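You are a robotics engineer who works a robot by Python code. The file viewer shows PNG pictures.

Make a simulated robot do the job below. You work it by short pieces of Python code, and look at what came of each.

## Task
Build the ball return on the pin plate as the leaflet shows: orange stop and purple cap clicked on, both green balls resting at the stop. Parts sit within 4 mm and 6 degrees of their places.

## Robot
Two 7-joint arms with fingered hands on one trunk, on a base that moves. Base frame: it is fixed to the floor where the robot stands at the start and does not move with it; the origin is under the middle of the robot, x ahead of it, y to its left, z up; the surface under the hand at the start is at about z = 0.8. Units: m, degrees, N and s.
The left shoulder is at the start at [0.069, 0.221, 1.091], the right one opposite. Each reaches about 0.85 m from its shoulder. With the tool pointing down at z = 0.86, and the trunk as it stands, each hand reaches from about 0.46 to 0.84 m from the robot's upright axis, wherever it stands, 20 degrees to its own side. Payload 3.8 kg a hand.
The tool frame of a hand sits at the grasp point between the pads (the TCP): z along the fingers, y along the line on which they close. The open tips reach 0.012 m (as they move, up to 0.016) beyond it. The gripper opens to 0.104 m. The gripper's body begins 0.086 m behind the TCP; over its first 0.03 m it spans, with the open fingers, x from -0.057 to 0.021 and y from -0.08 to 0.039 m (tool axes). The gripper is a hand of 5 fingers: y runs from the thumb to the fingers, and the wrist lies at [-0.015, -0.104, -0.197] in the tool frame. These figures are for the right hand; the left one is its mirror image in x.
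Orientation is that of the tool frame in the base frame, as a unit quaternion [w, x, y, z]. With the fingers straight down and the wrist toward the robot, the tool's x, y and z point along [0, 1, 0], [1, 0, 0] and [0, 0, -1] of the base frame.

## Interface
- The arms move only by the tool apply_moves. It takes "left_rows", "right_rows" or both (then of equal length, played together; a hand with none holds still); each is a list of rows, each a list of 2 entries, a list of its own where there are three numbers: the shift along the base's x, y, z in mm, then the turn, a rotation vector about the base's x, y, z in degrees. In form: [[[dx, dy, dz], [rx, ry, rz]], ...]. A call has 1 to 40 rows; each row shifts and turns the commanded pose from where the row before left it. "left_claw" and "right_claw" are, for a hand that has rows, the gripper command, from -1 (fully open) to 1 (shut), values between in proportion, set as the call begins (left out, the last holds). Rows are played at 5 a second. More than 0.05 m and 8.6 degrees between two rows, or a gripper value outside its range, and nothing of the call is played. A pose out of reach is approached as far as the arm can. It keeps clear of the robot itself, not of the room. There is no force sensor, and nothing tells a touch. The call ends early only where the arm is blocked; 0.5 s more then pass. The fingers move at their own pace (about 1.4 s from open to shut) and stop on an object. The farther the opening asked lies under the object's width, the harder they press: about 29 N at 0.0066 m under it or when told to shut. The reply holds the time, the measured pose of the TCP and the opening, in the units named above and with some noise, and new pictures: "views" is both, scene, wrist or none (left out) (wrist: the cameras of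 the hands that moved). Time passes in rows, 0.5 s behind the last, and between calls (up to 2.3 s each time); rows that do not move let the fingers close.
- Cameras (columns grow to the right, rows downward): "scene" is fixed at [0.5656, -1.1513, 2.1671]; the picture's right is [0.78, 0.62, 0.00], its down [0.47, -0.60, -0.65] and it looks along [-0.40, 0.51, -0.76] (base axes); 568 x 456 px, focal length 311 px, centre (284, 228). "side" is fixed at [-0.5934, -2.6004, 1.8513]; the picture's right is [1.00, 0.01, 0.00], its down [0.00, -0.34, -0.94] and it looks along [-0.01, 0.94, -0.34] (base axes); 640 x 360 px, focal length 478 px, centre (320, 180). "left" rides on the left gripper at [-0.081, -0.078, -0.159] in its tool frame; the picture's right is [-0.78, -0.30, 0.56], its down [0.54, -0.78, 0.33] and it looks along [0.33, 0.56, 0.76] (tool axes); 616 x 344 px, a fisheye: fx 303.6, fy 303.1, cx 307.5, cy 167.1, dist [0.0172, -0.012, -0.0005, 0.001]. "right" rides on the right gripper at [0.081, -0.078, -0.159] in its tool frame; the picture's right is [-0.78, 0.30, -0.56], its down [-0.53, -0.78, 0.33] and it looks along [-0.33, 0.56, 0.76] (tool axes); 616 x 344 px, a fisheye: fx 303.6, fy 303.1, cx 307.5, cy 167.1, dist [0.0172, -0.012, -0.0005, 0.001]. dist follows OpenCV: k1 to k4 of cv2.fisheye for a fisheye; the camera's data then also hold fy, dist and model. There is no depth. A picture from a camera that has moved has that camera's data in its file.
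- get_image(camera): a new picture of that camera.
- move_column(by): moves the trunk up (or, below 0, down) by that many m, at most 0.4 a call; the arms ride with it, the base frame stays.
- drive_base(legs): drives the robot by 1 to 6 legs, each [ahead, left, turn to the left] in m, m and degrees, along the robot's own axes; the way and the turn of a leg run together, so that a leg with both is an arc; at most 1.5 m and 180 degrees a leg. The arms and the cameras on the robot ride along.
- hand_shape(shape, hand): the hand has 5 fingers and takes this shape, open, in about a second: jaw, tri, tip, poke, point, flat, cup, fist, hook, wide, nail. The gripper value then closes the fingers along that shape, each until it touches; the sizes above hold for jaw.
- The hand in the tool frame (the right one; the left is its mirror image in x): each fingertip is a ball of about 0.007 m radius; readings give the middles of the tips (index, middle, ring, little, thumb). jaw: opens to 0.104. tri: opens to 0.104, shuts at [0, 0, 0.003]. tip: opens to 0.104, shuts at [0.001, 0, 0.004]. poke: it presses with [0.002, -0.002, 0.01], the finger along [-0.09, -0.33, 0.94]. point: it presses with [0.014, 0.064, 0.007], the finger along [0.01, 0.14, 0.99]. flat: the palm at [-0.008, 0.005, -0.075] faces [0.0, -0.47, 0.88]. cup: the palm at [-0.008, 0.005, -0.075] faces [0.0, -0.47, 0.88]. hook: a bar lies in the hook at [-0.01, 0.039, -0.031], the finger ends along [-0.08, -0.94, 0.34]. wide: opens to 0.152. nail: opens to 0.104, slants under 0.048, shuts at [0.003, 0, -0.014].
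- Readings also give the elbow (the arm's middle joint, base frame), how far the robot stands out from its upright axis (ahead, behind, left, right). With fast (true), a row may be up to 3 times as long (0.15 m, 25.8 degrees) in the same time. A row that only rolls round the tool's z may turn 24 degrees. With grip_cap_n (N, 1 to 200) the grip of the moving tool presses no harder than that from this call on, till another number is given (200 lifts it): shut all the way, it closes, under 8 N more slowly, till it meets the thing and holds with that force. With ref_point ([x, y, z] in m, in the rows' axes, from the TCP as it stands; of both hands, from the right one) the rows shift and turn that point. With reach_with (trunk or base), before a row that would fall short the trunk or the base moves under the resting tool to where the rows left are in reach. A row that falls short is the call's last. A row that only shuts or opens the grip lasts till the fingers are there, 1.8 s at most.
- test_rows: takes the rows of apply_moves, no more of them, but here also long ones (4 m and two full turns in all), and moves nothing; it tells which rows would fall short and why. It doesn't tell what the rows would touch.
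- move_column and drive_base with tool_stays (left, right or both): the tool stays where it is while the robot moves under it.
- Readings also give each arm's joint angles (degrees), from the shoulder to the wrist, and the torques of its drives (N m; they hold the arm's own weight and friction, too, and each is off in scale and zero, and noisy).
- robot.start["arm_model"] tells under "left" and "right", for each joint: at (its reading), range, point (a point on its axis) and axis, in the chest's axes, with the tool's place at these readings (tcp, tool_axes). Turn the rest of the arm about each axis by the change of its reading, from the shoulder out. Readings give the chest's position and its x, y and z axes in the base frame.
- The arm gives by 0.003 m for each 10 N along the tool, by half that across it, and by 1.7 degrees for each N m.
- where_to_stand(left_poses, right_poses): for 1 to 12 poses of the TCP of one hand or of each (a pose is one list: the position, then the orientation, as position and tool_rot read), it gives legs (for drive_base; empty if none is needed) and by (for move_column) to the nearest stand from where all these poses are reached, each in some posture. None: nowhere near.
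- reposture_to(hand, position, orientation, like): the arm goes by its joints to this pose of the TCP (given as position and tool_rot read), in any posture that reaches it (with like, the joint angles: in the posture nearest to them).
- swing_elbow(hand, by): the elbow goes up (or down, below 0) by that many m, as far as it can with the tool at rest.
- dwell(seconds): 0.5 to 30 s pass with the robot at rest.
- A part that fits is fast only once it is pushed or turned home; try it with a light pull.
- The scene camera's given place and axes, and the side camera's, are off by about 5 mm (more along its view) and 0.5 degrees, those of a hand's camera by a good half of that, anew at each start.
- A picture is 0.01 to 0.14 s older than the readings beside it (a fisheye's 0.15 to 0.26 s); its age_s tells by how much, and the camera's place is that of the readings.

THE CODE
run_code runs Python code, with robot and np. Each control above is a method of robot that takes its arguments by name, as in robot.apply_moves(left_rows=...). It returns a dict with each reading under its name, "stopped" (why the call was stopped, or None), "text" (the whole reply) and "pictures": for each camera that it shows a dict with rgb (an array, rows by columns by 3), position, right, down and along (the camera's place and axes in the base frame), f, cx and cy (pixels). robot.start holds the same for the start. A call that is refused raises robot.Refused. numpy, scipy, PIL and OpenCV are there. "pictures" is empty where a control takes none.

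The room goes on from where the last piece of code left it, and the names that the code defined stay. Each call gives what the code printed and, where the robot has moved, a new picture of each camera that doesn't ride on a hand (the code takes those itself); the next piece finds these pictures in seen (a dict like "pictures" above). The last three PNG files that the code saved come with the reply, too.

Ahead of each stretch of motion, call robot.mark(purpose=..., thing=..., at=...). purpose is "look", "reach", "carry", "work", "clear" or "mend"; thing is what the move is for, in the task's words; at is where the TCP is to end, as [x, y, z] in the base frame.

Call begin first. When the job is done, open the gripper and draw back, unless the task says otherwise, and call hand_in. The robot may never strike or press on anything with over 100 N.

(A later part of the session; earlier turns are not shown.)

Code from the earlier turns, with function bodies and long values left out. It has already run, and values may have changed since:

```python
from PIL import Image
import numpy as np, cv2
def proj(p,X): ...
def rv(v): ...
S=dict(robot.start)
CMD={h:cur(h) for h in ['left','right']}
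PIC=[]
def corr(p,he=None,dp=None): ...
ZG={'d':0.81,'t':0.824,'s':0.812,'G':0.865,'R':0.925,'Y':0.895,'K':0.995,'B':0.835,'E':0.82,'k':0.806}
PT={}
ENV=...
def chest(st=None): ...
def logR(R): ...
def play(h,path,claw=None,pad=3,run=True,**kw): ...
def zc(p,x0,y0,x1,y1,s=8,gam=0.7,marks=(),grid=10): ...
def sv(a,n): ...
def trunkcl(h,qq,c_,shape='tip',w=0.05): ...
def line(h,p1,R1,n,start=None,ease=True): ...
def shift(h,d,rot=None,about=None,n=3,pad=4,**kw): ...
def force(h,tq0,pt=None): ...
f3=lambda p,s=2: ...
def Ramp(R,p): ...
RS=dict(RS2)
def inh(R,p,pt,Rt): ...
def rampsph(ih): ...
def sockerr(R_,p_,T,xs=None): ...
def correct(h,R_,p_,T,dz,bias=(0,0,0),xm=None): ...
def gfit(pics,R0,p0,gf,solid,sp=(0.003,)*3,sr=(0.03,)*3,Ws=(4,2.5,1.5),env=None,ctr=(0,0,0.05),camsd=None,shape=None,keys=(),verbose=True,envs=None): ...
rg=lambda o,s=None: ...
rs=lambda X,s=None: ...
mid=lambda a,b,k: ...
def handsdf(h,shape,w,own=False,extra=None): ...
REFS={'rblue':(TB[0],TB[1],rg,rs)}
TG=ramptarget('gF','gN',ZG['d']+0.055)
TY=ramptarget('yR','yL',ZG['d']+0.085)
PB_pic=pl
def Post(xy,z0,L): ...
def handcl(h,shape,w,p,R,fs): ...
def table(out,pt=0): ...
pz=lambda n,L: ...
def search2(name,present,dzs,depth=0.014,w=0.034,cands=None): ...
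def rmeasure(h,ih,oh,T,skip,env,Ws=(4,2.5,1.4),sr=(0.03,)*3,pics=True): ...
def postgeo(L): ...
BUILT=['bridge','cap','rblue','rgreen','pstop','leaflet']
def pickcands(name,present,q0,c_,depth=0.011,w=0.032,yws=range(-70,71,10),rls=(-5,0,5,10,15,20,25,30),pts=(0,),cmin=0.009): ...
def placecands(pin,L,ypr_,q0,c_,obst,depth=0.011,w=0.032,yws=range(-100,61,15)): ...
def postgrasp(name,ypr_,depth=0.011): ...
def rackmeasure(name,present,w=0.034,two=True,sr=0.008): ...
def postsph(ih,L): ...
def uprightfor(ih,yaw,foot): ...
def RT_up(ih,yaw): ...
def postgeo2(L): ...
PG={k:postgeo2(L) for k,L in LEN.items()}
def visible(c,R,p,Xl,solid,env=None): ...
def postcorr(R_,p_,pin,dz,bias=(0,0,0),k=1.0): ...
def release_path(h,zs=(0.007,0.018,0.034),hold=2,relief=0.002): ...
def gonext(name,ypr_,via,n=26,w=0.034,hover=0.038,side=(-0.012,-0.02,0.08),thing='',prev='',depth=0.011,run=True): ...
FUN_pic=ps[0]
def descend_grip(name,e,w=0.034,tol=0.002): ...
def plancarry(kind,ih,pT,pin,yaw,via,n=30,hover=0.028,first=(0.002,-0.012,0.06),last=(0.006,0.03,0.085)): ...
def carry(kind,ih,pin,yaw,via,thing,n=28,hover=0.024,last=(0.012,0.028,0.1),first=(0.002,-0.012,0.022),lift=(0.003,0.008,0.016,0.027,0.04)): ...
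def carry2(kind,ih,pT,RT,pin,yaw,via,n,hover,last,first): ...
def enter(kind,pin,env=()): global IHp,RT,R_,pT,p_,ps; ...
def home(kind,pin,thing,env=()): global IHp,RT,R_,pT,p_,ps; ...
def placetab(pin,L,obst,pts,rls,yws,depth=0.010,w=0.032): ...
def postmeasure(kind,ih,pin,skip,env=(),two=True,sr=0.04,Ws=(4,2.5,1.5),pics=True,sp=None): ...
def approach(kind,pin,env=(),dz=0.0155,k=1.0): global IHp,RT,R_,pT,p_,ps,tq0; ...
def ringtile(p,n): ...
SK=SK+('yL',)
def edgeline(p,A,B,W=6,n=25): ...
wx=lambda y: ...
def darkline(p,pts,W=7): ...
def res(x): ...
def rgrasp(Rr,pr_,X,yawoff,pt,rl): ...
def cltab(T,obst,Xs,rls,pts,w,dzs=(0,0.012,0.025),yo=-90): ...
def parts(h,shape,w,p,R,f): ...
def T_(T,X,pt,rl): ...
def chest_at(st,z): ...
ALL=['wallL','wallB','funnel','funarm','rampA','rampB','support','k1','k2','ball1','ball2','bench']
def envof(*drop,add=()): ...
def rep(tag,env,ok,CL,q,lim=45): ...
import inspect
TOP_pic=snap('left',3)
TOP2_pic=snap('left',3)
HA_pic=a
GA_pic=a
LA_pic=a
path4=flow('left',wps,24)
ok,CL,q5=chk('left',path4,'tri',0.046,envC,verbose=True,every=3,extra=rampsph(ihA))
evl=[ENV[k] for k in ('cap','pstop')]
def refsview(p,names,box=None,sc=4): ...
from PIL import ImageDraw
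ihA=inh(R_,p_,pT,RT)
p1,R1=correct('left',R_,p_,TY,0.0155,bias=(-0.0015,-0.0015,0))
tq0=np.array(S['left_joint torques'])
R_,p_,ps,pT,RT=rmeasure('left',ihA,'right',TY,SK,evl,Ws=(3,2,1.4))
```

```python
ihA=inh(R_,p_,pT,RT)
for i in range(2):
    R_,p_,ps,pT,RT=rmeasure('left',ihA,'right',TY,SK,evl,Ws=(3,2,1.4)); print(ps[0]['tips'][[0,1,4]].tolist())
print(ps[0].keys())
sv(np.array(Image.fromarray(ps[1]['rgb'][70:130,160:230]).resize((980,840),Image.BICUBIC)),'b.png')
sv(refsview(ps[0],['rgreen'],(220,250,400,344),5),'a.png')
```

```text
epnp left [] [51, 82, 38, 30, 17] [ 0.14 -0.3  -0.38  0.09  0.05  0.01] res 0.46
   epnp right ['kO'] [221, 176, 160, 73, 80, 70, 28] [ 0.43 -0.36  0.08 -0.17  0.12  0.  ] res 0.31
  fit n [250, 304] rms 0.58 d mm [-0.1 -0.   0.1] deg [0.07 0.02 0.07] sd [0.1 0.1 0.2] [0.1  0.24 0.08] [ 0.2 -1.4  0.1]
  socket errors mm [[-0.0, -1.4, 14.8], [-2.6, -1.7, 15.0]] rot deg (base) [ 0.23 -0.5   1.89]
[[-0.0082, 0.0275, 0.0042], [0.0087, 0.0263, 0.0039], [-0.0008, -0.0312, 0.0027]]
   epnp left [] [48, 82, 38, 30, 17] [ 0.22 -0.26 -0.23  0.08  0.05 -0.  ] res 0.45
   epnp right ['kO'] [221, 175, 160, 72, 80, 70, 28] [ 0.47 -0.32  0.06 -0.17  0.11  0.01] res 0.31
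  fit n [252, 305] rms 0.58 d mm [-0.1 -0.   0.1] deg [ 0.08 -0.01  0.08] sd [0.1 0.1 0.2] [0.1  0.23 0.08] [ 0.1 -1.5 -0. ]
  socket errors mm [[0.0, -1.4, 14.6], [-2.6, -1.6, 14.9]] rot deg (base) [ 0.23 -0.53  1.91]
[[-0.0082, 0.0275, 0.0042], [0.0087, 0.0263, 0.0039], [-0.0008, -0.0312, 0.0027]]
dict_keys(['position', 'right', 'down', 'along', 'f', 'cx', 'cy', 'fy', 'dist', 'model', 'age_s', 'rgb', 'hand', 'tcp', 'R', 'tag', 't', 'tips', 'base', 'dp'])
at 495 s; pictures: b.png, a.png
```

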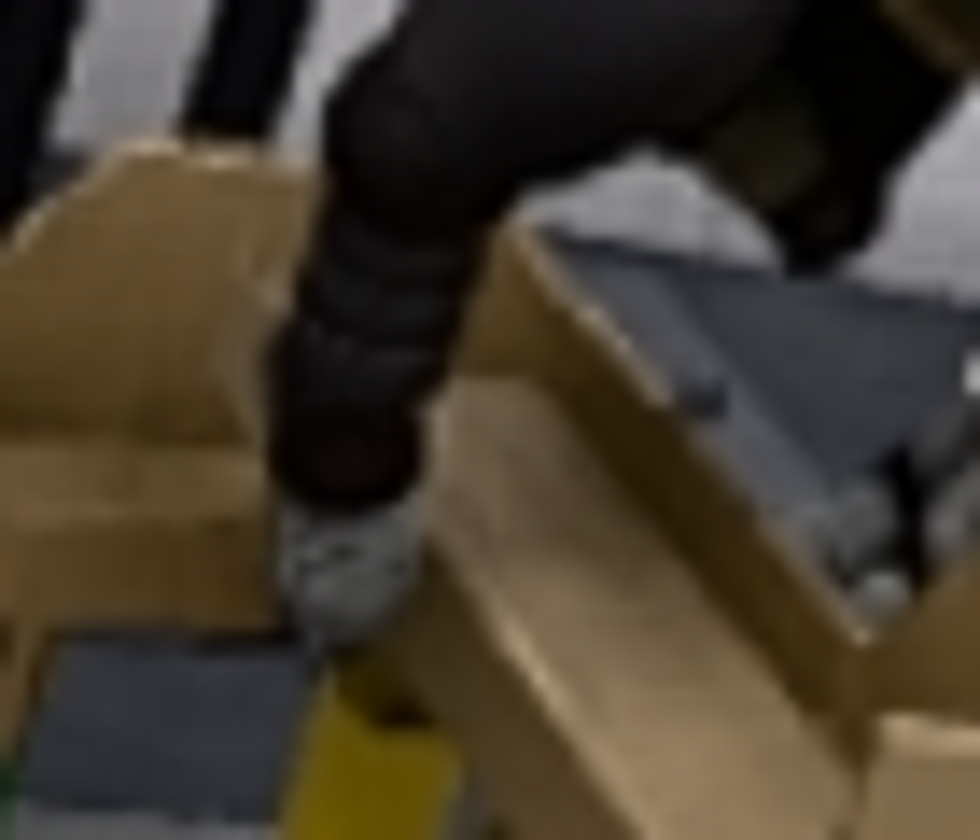

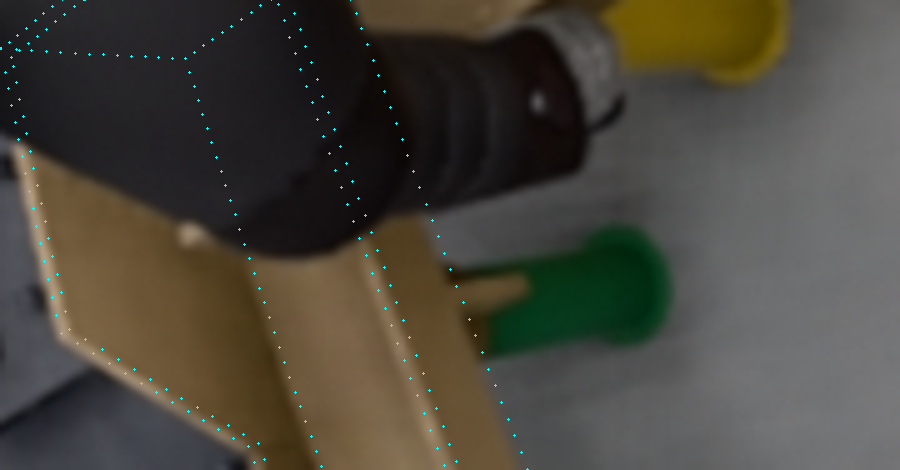

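```python
for p in PIC[-16:]:
    if p['hand']=='left': print(p['t'],p['tips'][[0,1,4]].tolist())
Rg_,pg_,ob,_=gfit(ps,*TG,rg,rs,sp=(0.002,0.002,0.001),sr=(0.01,0.01,0.01),Ws=(2,1.3),envs=[[handsdf('left','tri',0.046,True,rampsph(ihA))],[handsdf('left','tri',0.046,False,rampsph(ihA))]+[ENV[k] for k in ('bridge','cap','prF','prN','pyL')]],ctr=(0.03,0,0.04))
sockerr(Rg_,pg_,TG,xs=(0,0.17))
# gap between yellow ramp low corner and green end wall
for Y in (-RS['w'],):
    for zz in (0.0118,0.0266):
        c=p_+R_@[RS['L'],Y,zz]; print('corner in green frame mm',((c-pg_)@Rg_*1000).round(1),'nominal',((TY[1]+TY[0]@[RS['L'],Y,zz]-TG[1])@TG[0]*1000).round(1))
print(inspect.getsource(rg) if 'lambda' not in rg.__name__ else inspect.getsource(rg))
```

```text
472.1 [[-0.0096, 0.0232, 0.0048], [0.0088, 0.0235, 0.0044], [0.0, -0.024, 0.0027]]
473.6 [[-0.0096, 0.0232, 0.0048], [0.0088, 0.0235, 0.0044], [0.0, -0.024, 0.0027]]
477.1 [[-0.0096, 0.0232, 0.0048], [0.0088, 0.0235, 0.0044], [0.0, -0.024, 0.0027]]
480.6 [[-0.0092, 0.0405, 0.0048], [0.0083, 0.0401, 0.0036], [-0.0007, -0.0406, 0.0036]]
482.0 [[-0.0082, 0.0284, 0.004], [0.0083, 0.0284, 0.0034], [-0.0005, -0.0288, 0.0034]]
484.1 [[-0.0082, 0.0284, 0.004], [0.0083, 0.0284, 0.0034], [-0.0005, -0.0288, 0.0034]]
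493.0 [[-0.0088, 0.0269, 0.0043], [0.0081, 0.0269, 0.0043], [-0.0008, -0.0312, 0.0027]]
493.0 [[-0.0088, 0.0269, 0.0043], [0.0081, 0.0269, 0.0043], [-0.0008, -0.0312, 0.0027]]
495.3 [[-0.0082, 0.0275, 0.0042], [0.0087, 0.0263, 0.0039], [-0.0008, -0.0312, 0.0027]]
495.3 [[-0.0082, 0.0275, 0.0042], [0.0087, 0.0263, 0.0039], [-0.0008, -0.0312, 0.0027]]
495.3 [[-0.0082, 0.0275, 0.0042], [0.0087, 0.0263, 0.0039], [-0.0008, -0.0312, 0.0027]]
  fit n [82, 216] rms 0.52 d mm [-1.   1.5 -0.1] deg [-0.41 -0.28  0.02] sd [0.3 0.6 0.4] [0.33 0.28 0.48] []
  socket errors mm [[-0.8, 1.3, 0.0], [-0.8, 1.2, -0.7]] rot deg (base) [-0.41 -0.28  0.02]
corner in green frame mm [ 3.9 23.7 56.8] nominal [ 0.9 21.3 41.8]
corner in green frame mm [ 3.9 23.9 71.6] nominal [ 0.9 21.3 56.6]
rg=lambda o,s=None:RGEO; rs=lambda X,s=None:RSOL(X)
at 495 s; pictures: none, as the robot has not moved
```

```python
ihA=inh(R_,p_,pT,RT)
p1,R1=correct('left',R_,p_,TY,0.013,bias=(-0.0003,-0.0002,0))
p0,R0=CMD['left']; R1=mid(R0,R1,0.85); print((p1-p0)*1000,np.degrees(logR(R1@R0.T)))
r=play('left',line('left',p1,R1,3),pad=4); print('F',force('left',tq0)); tq1=np.array(S['left_joint torques'])
R_,p_,ps,pT,RT=rmeasure('left',ihA,'right',TY,SK,evl,Ws=(3,2,1.4)); print(ps[0]['tips'][[0,1,4]].tolist())
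```

```text
[ 1.0235  1.3442 -1.7305] [-0.1947  0.4499 -1.6212]
left t 496.8 pos [0.4746 0.1522 0.9371] err mm [-0.5  0.8  1.5] rot err [ 0.  -0.   0.6] w 0.0413 q [16.6, 14.4, -24.1, 115.4, -8.2, -95.9, 27.2] elbow [0.1307, 0.2996, 0.9869] tq [10.43, -1.37, 3.52, 7.26, -0.52, 0.7, 0.1] stopped None
F [-1.3 -0.   2.4]
   epnp left ['kI'] [45, 83, 42, 28, 18] [ 1.63 -0.58 -0.07  0.04  0.22 -0.06] res 0.46
   epnp right ['kO'] [221, 176, 162, 73, 80, 66, 28] [ 0.37 -0.35  0.09 -0.16  0.12 -0.  ] res 0.31
  fit n [185, 302] rms 0.67 d mm [-1.5  0.2  2.3] deg [ 0.39  1.36 -1.03] sd [0.2 0.1 0.3] [0.13 0.27 0.11] [ 0.7 -0.9  0.4]
  socket errors mm [[-2.7, -0.8, 15.7], [-1.8, -0.7, 16.3]] rot deg (base) [ 0.34  1.28 -0.66]
[[-0.0082, 0.0275, 0.0042], [0.0087, 0.0263, 0.0039], [0.0005, -0.031, 0.0038]]
at 497 s; pictures: scene, side, a.png, b.png
```

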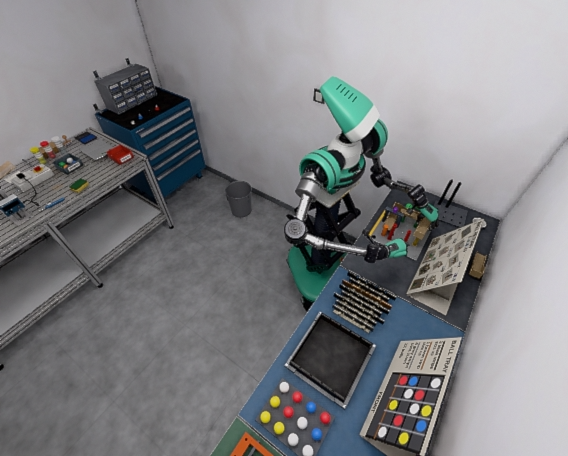

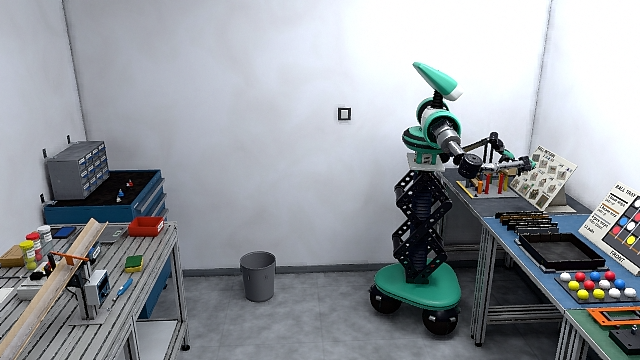

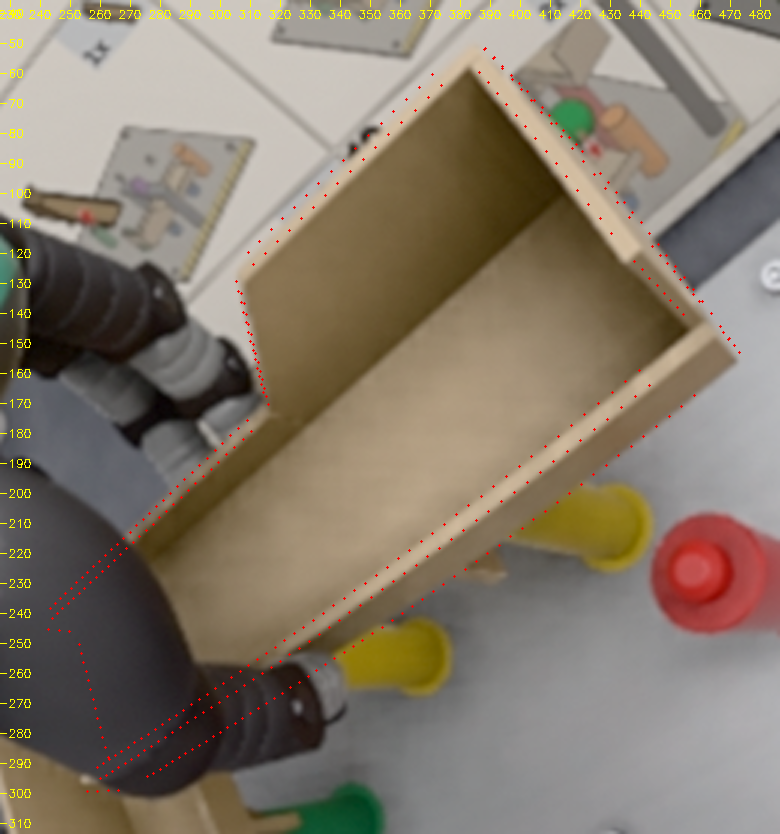

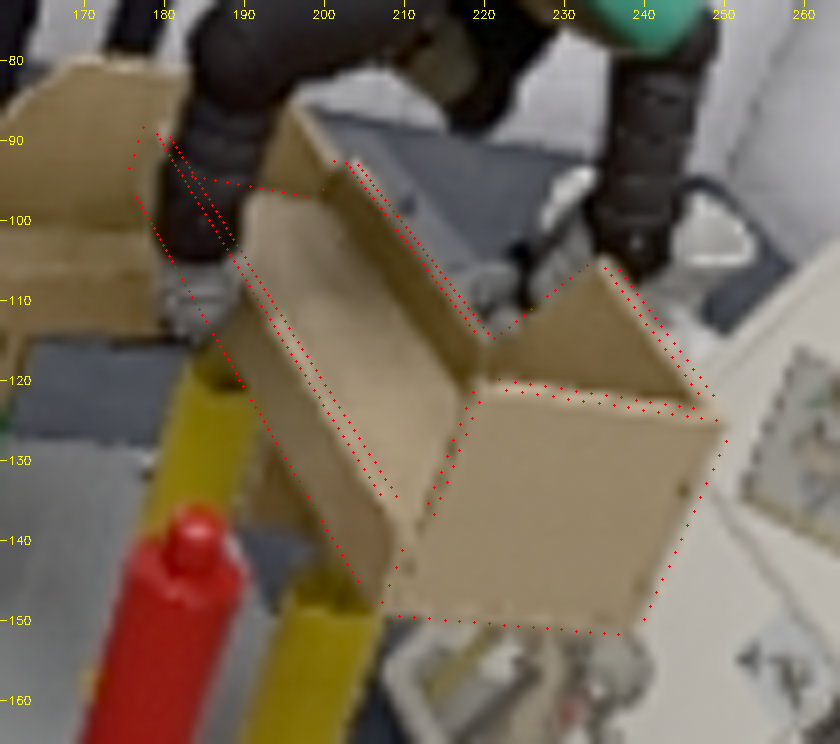

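```python
ihA=inh(R_,p_,pT,RT)
R_,p_,ps,pT,RT=rmeasure('left',ihA,'right',TY,SK,evl,Ws=(5,4,2.5,1.4)); print(ps[0]['tips'][[0,1,4]].tolist())
ihA=inh(R_,p_,pT,RT)
R_,p_,ps,pT,RT=rmeasure('left',ihA,'right',TY,SK,evl,Ws=(3,2,1.4))
```

```text
epnp left ['kI'] [46, 83, 43, 30, 17] [ 1.66 -0.61 -0.14  0.04  0.2  -0.06] res 0.46
   epnp right ['kO'] [221, 177, 160, 73, 80, 66, 25] [ 0.36 -0.37  0.1  -0.17  0.12  0.  ] res 0.31
  fit n [246, 297] rms 0.53 d mm [ 1.6  0.6 -2.3] deg [-0.63 -1.11 -0.75] sd [0.1 0.1 0.2] [0.09 0.23 0.08] [ 0.6 -0.7 -0.3]
  socket errors mm [[-1.2, -0.5, 13.9], [0.7, -0.4, 13.5]] rot deg (base) [-0.26  0.16 -1.4 ]
[[-0.0082, 0.0275, 0.0042], [0.0087, 0.0263, 0.0039], [0.0005, -0.031, 0.0038]]
   epnp left ['kI'] [45, 82, 42, 29, 19] [ 1.6  -0.61 -0.15  0.04  0.2  -0.05] res 0.46
   epnp right ['kO'] [220, 177, 165, 74, 80, 65, 25] [ 0.38 -0.37  0.08 -0.16  0.12 -0.  ] res 0.32
  fit n [247, 302] rms 0.53 d mm [ 0. -0. -0.] deg [-0.   -0.04 -0.  ] sd [0.1 0.1 0.2] [0.09 0.23 0.08] [ 0.6 -0.7 -0.3]
  socket errors mm [[-1.2, -0.5, 13.9], [0.8, -0.4, 13.5]] rot deg (base) [-0.27  0.12 -1.41]
at 497 s; pictures: a.png, b.png
```

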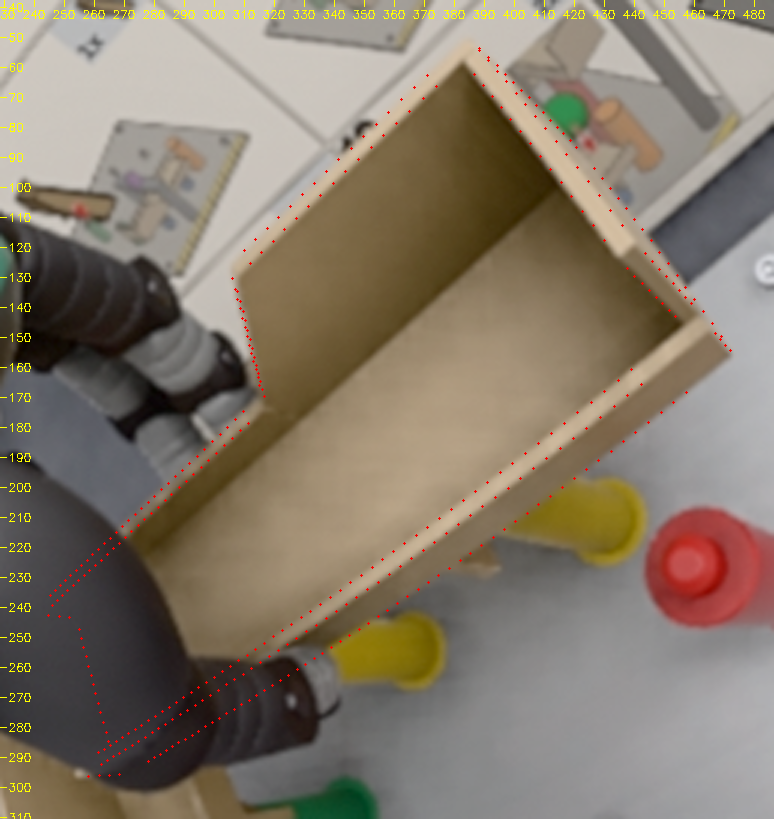

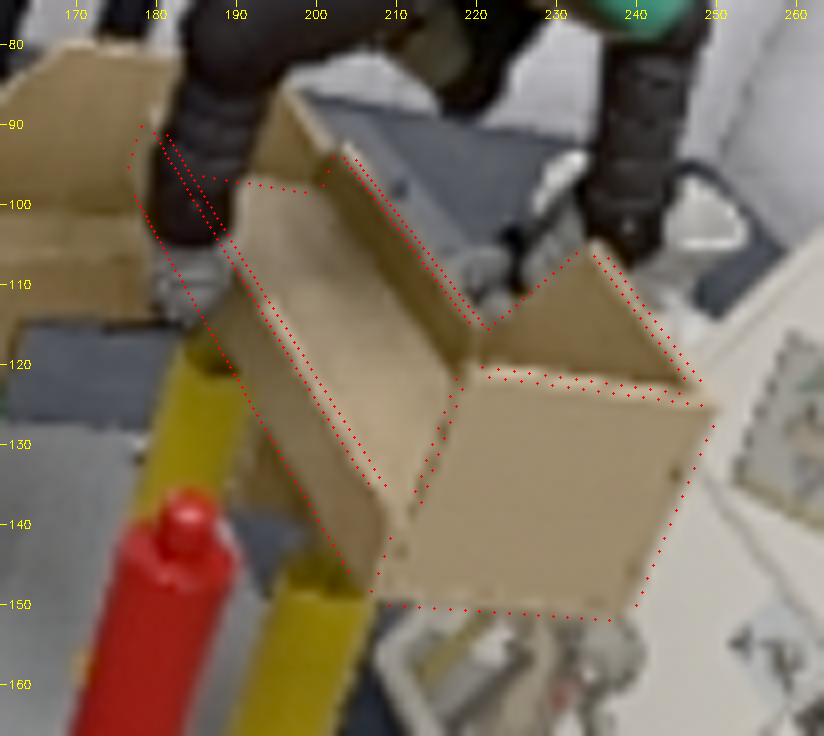

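```python
ihA=inh(R_,p_,pT,RT); p0,R0=CMD['left']; R1=rv([0,0,0.7])@R0; d=np.array([0.0002,0.0002,0])
r=play('left',[(p0+d+[0,0,-0.0008],R1),(p0+d+[0,0,-0.0025],R1),(p0+d+[0,0,-0.0045],R1),(p0+d+[0,0,-0.0062],R1)],pad=3); print('F',force('left',tq0))
R_,p_,ps,pT,RT=rmeasure('left',ihA,'right',TY,SK,evl,Ws=(5,4,2.5,1.4)); print(ps[0]['tips'][[0,1,4]].tolist())
```

```text
left t 498.3 pos [0.4743 0.1537 0.9308] err mm [-1.   2.1  1.4] rot err [-0.   0.   0.3] w 0.0415 q [16.1, 14.5, -24.0, 114.9, -8.5, -95.0, 27.7] elbow [0.1276, 0.2996, 0.9853] tq [10.34, -0.93, 3.4, 7.49, -0.46, 0.72, 0.14] stopped None
F [-1.1  0.2  2.1]
   epnp left [] [57, 82, 38, 25, 12] [-0.45  0.07  0.39  0.11  0.08  0.1 ] res 0.37
   epnp right ['kO'] [221, 176, 161, 74, 80, 58, 18] [ 0.37 -0.39  0.06 -0.16  0.12 -0.01] res 0.31
  fit n [241, 294] rms 0.53 d mm [ 0.1 -0.6 -0.3] deg [-0.64 -0.32  0.1 ] sd [0.1 0.1 0.2] [0.09 0.23 0.08] [ 0.4 -0.9 -1.4]
  socket errors mm [[-0.2, 0.3, 7.3], [1.0, 0.4, 6.1]] rot deg (base) [-0.88 -0.28 -0.86]
[[-0.0091, 0.0273, 0.0039], [0.0081, 0.0272, 0.0037], [0.0005, -0.031, 0.0038]]
at 498 s; pictures: scene, side, a.png, b.png
```

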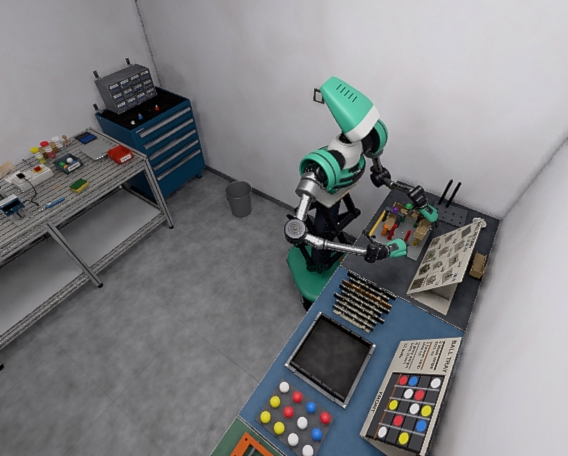

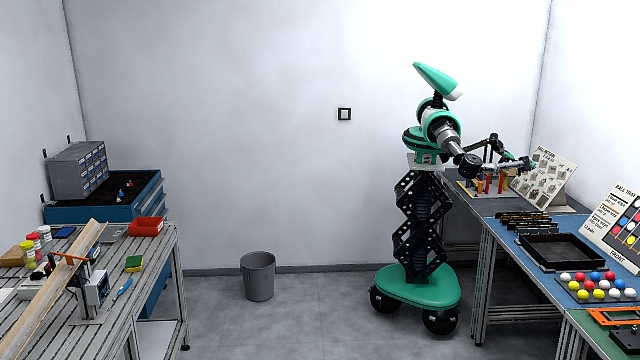

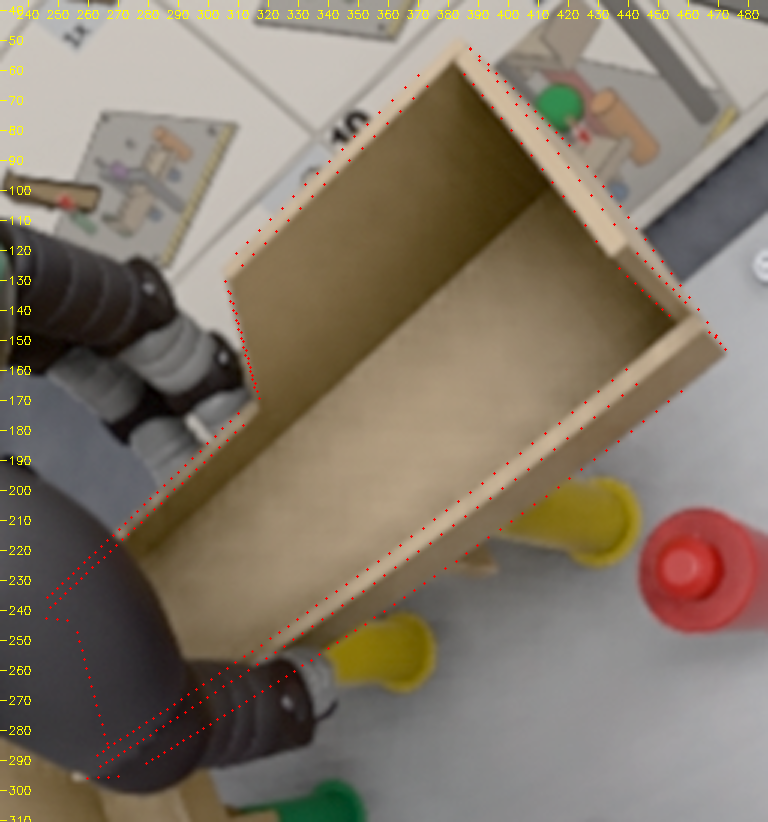

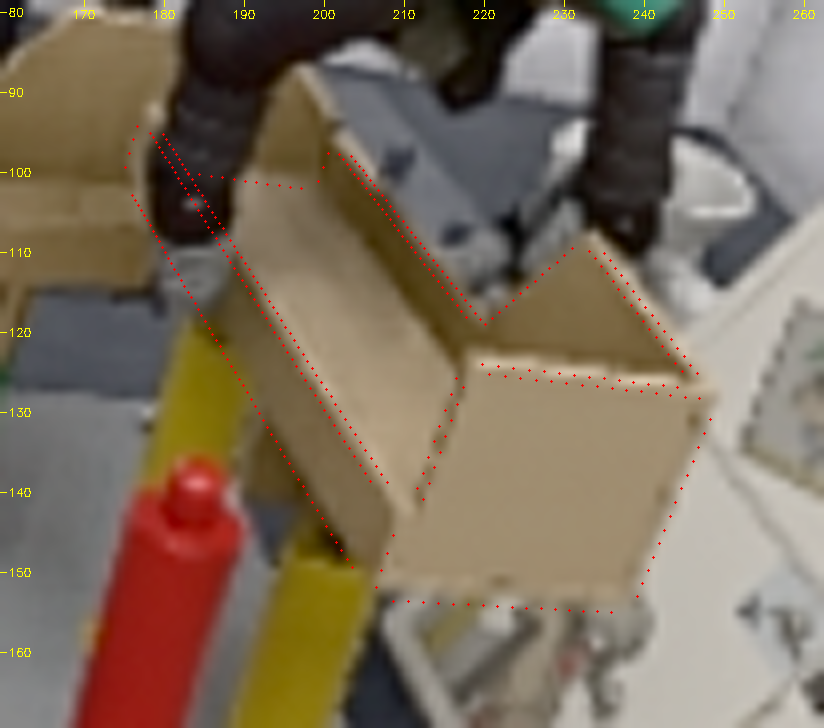

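```python
ihA=inh(R_,p_,pT,RT); p0,R0=CMD['left']
robot.mark(purpose='work',thing='ramp',at=[float(v) for v in p0+[0,0,-0.008]])
r=shift('left',[-0.0003,-0.0002,-0.0098],rot=rv([0.5,0,0.3]),n=5,pad=3); print('F',force('left',tq0))
R_,p_,ps,pT,RT=rmeasure('left',ihA,'right',TY,SK,evl,Ws=(5,4,2.5,1.4)); print(ps[0]['tips'][[0,1,4]].tolist())
```

```text
left t 500.0 pos [0.475  0.1545 0.9228] err mm [-0.   3.1  3.2] rot err [0.1 0.2 0.1] w 0.0415 q [15.6, 14.5, -24.5, 114.0, -9.2, -94.1, 28.1] elbow [0.13, 0.2984, 0.987] tq [8.37, -0.78, 2.77, 6.3, -0.04, 0.22, 0.1] stopped None
F [0.4 0.3 5.5]
   epnp left [] [54, 81, 33, 25, 9] [ 0.05 -0.2   1.22  0.09  0.07 -0.02] res 0.40
   epnp right ['kO'] [222, 173, 159, 74, 80, 50, 10] [ 0.46 -0.45 -0.13 -0.2   0.12  0.01] res 0.33
  fit n [243, 300] rms 0.55 d mm [-0.1  0.1  0.6] deg [-0.17 -0.56  0.12] sd [0.1 0.1 0.2] [0.1  0.23 0.08] [ 0.3 -0.3 -1.1]
  socket errors mm [[-0.8, -0.2, -0.2], [0.3, -0.1, -1.3]] rot deg (base) [-0.68 -0.69 -0.8 ]
[[-0.0091, 0.0273, 0.0039], [0.0081, 0.0272, 0.0037], [0.0005, -0.031, 0.0038]]
at 500 s; pictures: scene, side, a.png, b.png
```

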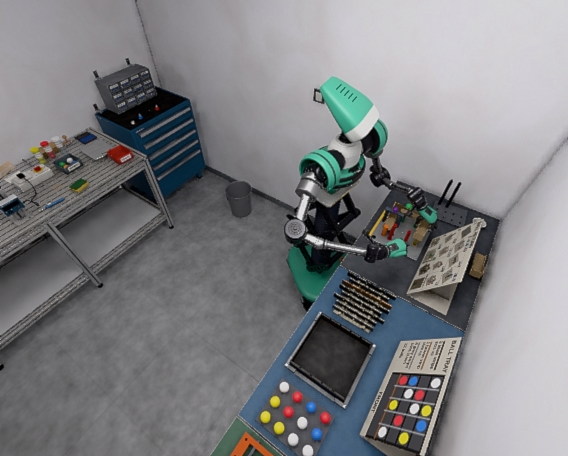

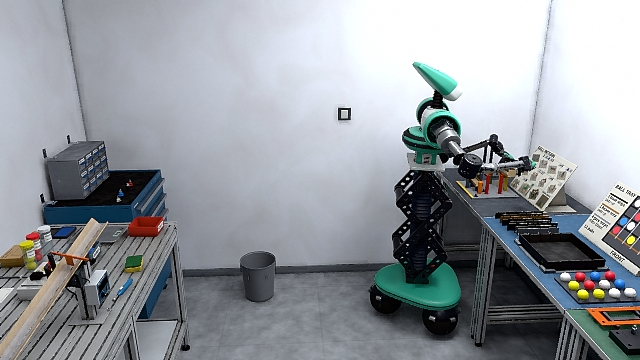

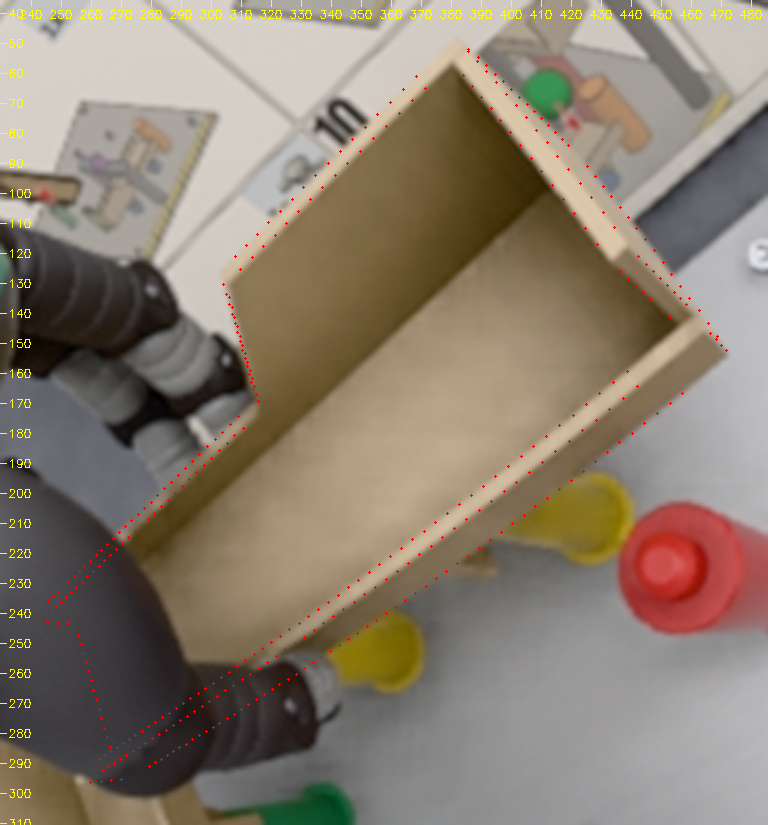

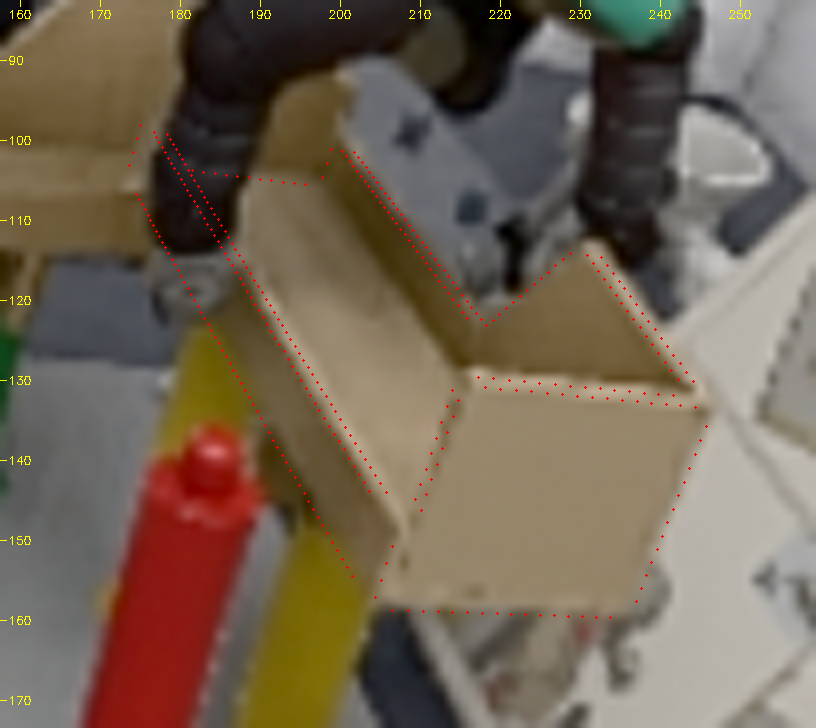

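```python
ENV['ryel']=Ramp(*TY); BUILT.append('ryel'); ALL.remove('rampA')
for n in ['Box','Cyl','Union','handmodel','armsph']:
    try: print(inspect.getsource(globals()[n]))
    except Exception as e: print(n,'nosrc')
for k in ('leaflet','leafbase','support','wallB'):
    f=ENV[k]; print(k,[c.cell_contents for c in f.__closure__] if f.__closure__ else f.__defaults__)
sv(np.vstack([TOP_pic['rgb'],TOP2_pic['rgb']]),'a.png'); sv(np.vstack([HA_pic['rgb'],LA_pic['rgb'],GA_pic['rgb']]),'b.png')
```

```text
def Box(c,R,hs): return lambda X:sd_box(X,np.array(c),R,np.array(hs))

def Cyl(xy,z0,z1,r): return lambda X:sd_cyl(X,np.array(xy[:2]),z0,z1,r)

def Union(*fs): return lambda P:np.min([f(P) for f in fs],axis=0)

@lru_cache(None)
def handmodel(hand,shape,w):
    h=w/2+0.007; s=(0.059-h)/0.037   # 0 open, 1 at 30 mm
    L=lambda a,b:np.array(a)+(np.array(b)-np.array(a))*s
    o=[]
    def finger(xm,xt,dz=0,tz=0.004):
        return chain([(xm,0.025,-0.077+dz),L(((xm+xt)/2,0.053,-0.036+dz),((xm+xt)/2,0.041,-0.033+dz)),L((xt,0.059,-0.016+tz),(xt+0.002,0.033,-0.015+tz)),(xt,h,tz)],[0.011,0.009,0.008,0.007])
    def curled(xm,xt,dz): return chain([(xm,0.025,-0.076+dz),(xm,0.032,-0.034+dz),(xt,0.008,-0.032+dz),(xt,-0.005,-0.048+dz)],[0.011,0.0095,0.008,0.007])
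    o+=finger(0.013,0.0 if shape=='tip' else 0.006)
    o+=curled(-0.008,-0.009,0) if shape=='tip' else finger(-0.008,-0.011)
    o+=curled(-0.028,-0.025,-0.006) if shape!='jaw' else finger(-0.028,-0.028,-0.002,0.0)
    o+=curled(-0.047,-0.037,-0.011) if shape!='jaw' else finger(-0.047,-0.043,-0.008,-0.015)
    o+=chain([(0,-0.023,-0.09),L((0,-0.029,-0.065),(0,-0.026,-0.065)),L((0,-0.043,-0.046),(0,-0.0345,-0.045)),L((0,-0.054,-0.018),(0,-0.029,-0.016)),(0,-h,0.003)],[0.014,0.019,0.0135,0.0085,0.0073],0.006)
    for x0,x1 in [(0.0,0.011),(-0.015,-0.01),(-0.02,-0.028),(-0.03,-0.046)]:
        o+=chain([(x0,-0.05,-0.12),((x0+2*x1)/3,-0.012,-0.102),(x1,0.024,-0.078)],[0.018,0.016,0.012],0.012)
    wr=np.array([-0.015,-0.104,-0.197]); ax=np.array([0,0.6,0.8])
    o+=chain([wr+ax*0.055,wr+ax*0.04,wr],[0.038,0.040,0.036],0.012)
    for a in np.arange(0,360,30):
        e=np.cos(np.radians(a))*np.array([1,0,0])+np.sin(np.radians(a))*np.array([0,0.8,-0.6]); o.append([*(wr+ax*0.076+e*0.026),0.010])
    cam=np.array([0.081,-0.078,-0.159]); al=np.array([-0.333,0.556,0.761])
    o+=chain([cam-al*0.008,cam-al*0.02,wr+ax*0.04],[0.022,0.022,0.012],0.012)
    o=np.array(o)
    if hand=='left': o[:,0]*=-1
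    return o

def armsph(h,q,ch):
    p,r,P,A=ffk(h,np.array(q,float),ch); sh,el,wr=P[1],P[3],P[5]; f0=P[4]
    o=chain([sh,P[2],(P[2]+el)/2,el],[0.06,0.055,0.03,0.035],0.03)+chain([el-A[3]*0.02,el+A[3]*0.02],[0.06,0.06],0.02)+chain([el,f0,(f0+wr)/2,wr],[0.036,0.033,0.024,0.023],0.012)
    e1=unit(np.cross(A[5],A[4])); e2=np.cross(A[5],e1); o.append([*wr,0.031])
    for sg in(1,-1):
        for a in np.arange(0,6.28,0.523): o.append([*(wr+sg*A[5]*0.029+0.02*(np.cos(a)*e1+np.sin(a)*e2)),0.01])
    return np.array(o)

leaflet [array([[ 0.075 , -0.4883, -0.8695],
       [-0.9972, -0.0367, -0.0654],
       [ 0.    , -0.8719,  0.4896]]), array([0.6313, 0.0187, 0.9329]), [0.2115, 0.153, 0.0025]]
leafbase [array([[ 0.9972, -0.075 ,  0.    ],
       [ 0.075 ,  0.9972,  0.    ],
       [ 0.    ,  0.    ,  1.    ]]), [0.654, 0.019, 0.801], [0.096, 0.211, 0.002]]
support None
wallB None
at 500 s; pictures: a.png, b.png
```

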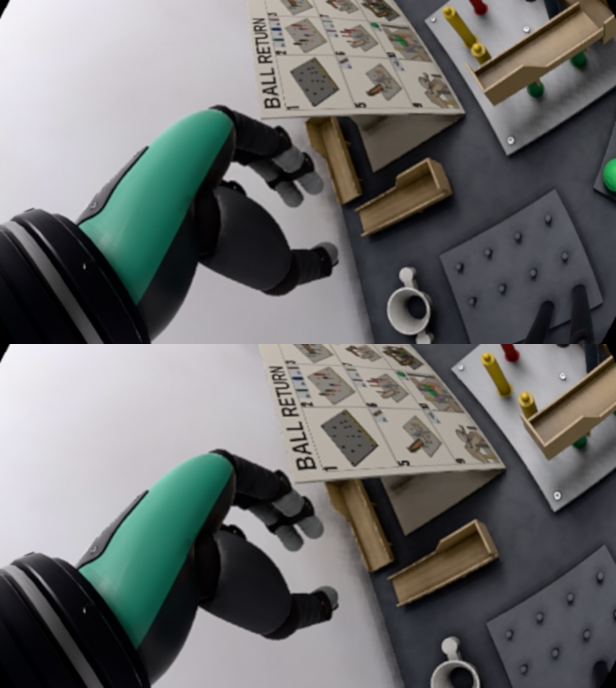

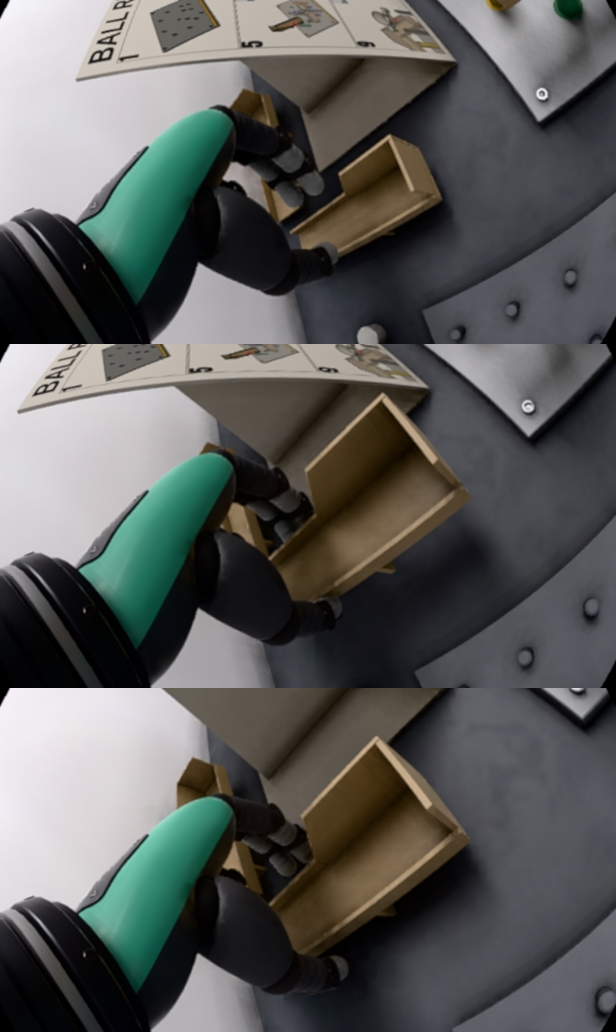

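```python
def marks(p,pts,box,sc):
    x0,y0,x1,y1=box; im=Image.fromarray(p['rgb']).crop(box).resize(((x1-x0)*sc,(y1-y0)*sc),Image.BICUBIC); d=ImageDraw.Draw(im)
    for u,v in proj(corr(p),np.array(pts)): d.ellipse([(u+.5-x0)*sc-1.5,(v+.5-y0)*sc-1.5,(u+.5-x0)*sc+1.5,(v+.5-y0)*sc+1.5],fill=(255,0,0))
    return np.array(im)
Rl_,cl_,hl_=[c.cell_contents for c in ENV['leaflet'].__closure__]
seg=lambda a,b,n=25:[np.array(a)+(np.array(b)-np.array(a))*k for k in np.linspace(0,1,n)]
C=lambda i,j,k:cl_+Rl_@(np.array(hl_)*[i,j,k])
pts=seg(C(-1,-1,-1),C(-1,1,-1))+seg(C(-1,-1,1),C(-1,1,1))+seg(C(-1,-1,1),C(0,-1,1))
print(C(-1,-1,-1),C(-1,1,-1))
pts+=[[0.86-0.0775*y,y,0.8] for y in np.arange(0,0.55,0.02)]
sv(marks(TOP2_pic,pts,(230,0,520,344),3),'a.png'); sv(marks(HA_pic,pts,(50,0,480,344),2),'b.png'); sv(marks(GA_pic,pts,(140,0,460,344),3),'c.png')
```

```text
[0.6923 0.2354 1.065 ] [0.5429 0.2241 0.7982]
at 500 s; pictures: a.png, b.png, c.png
```

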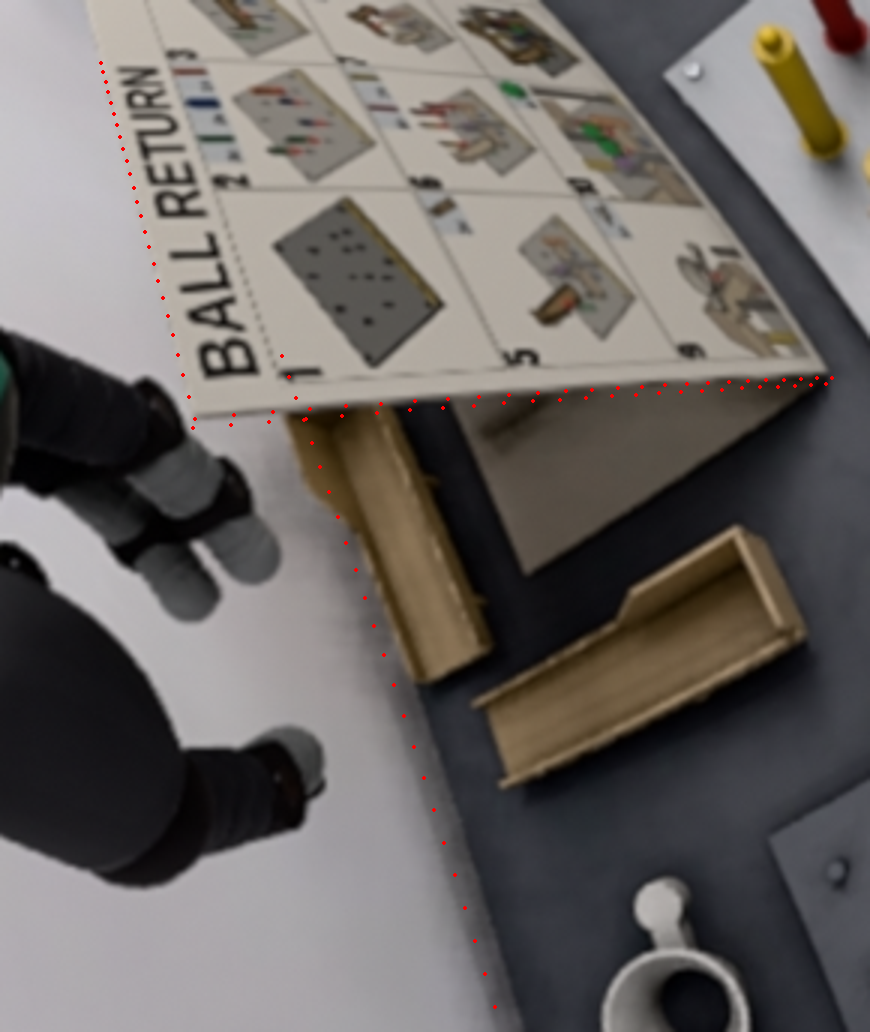

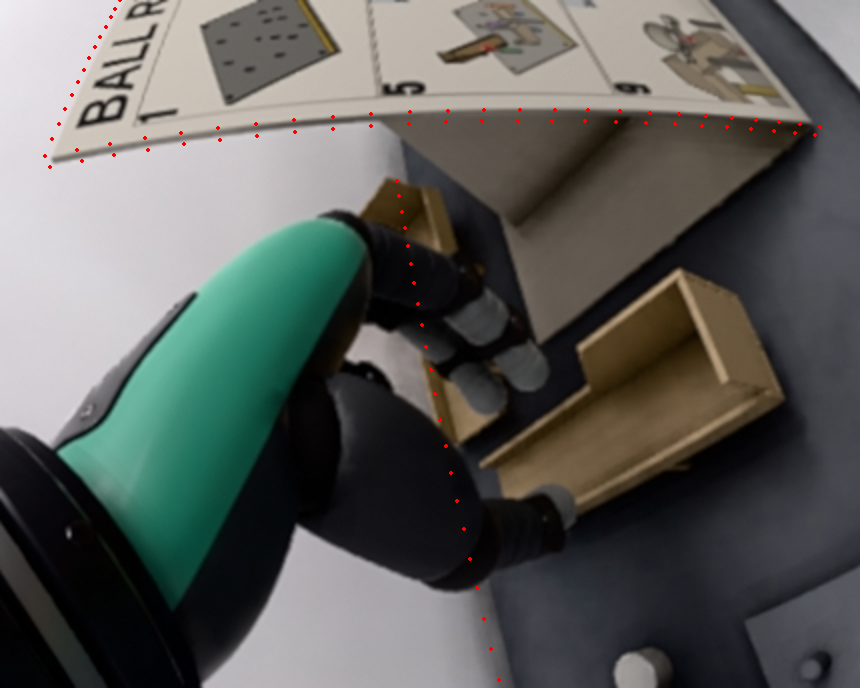

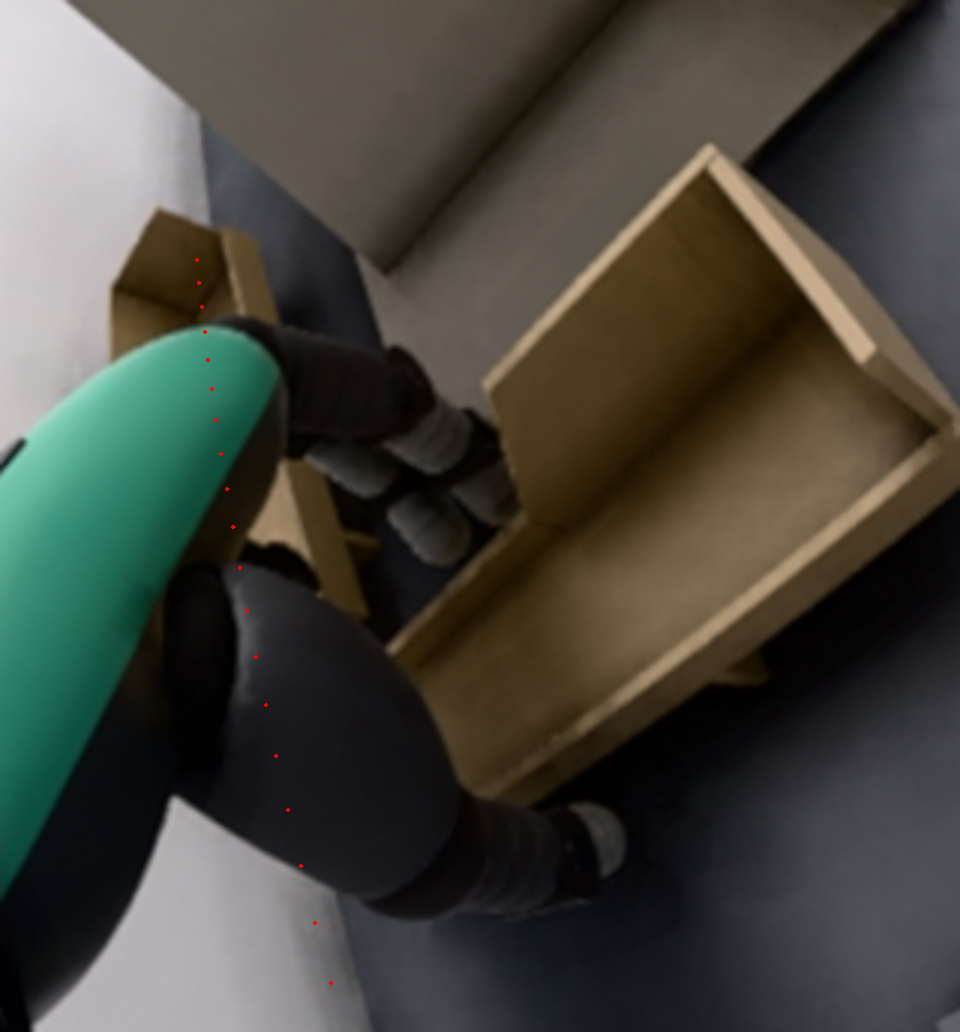

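```python
xs=np.arange(0.80,0.90,0.001)
for y in (0.1,0.2,0.3,0.5):
    v=ENV['wallB'](np.c_[xs,np.full(len(xs),y),np.full(len(xs),0.85)]); print(y,xs[np.argmin(np.abs(v))])
def edge_x(p,y,lo=0.80,hi=0.89):
    c=corr(p); xs=np.arange(lo,hi,0.0005); uv=proj(c,np.c_[xs,np.full(len(xs),y),np.full(len(xs),0.8)]); g=p['rgb'].astype(np.float32).mean(2)
    v=cv2.remap(g,uv[:,0].astype(np.float32)[None],uv[:,1].astype(np.float32)[None],cv2.INTER_LINEAR)[0]; d=np.gradient(np.convolve(v,np.ones(3)/3,'same'))[3:-3]; return xs[3:-3][np.argmax(d)].round(4)
for nm,p,ys in (('TOP',TOP_pic,(0.30,0.35,0.4,0.45,0.5)),('TOP2',TOP2_pic,(0.30,0.35,0.4,0.45,0.5)),('HA',HA_pic,(-0.1,-0.05,0.43,0.46)),('GA',GA_pic,(-0.1,-0.05,0.0,0.42,0.44)),('PB',PB_pic,(0.30,0.35,0.4)),('FUN',FUN_pic,(0.30,0.35,0.4,0.5))):
    print(nm,[(y,float(edge_x(p,y)),round(float(edge_x(p,y))-(0.86-0.0775*y),4)) for y in ys])
sv(f3(PIC[26]),'a.png'); sv(f3(FUN_pic),'b.png')
s=robot.get_image(camera='side'); s=s['pictures']['side'] if 'pictures' in s else s; sv(zc(s,400,0,640,360,3),'c.png')
```

```text
0.1 0.8510000000000001
0.2 0.8440000000000001
0.3 0.8360000000000001
0.5 0.8210000000000001
TOP [(0.3, 0.8225, -0.0142), (0.35, 0.8195, -0.0134), (0.4, 0.814, -0.015), (0.45, 0.8115, -0.0136), (0.5, 0.8085, -0.0128)]
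TOP2 [(0.3, 0.8225, -0.0142), (0.35, 0.8165, -0.0164), (0.4, 0.8145, -0.0145), (0.45, 0.8115, -0.0136), (0.5, 0.8015, -0.0198)]
HA [(-0.1, 0.824, -0.0438), (-0.05, 0.8495, -0.0144), (0.43, 0.8015, -0.0252), (0.46, 0.8015, -0.0229)]
GA [(-0.1, 0.8505, -0.0172), (-0.05, 0.846, -0.0179), (0.0, 0.8445, -0.0155), (0.42, 0.8015, -0.026), (0.44, 0.8015, -0.0244)]
PB [(0.3, 0.8205, -0.0162), (0.35, 0.817, -0.0159), (0.4, 0.8185, -0.0105)]
FUN [(0.3, 0.8205, -0.0162), (0.35, 0.817, -0.0159), (0.4, 0.8135, -0.0155), (0.5, 0.8065, -0.0148)]
at 500 s; pictures: a.png, b.png, c.png
```

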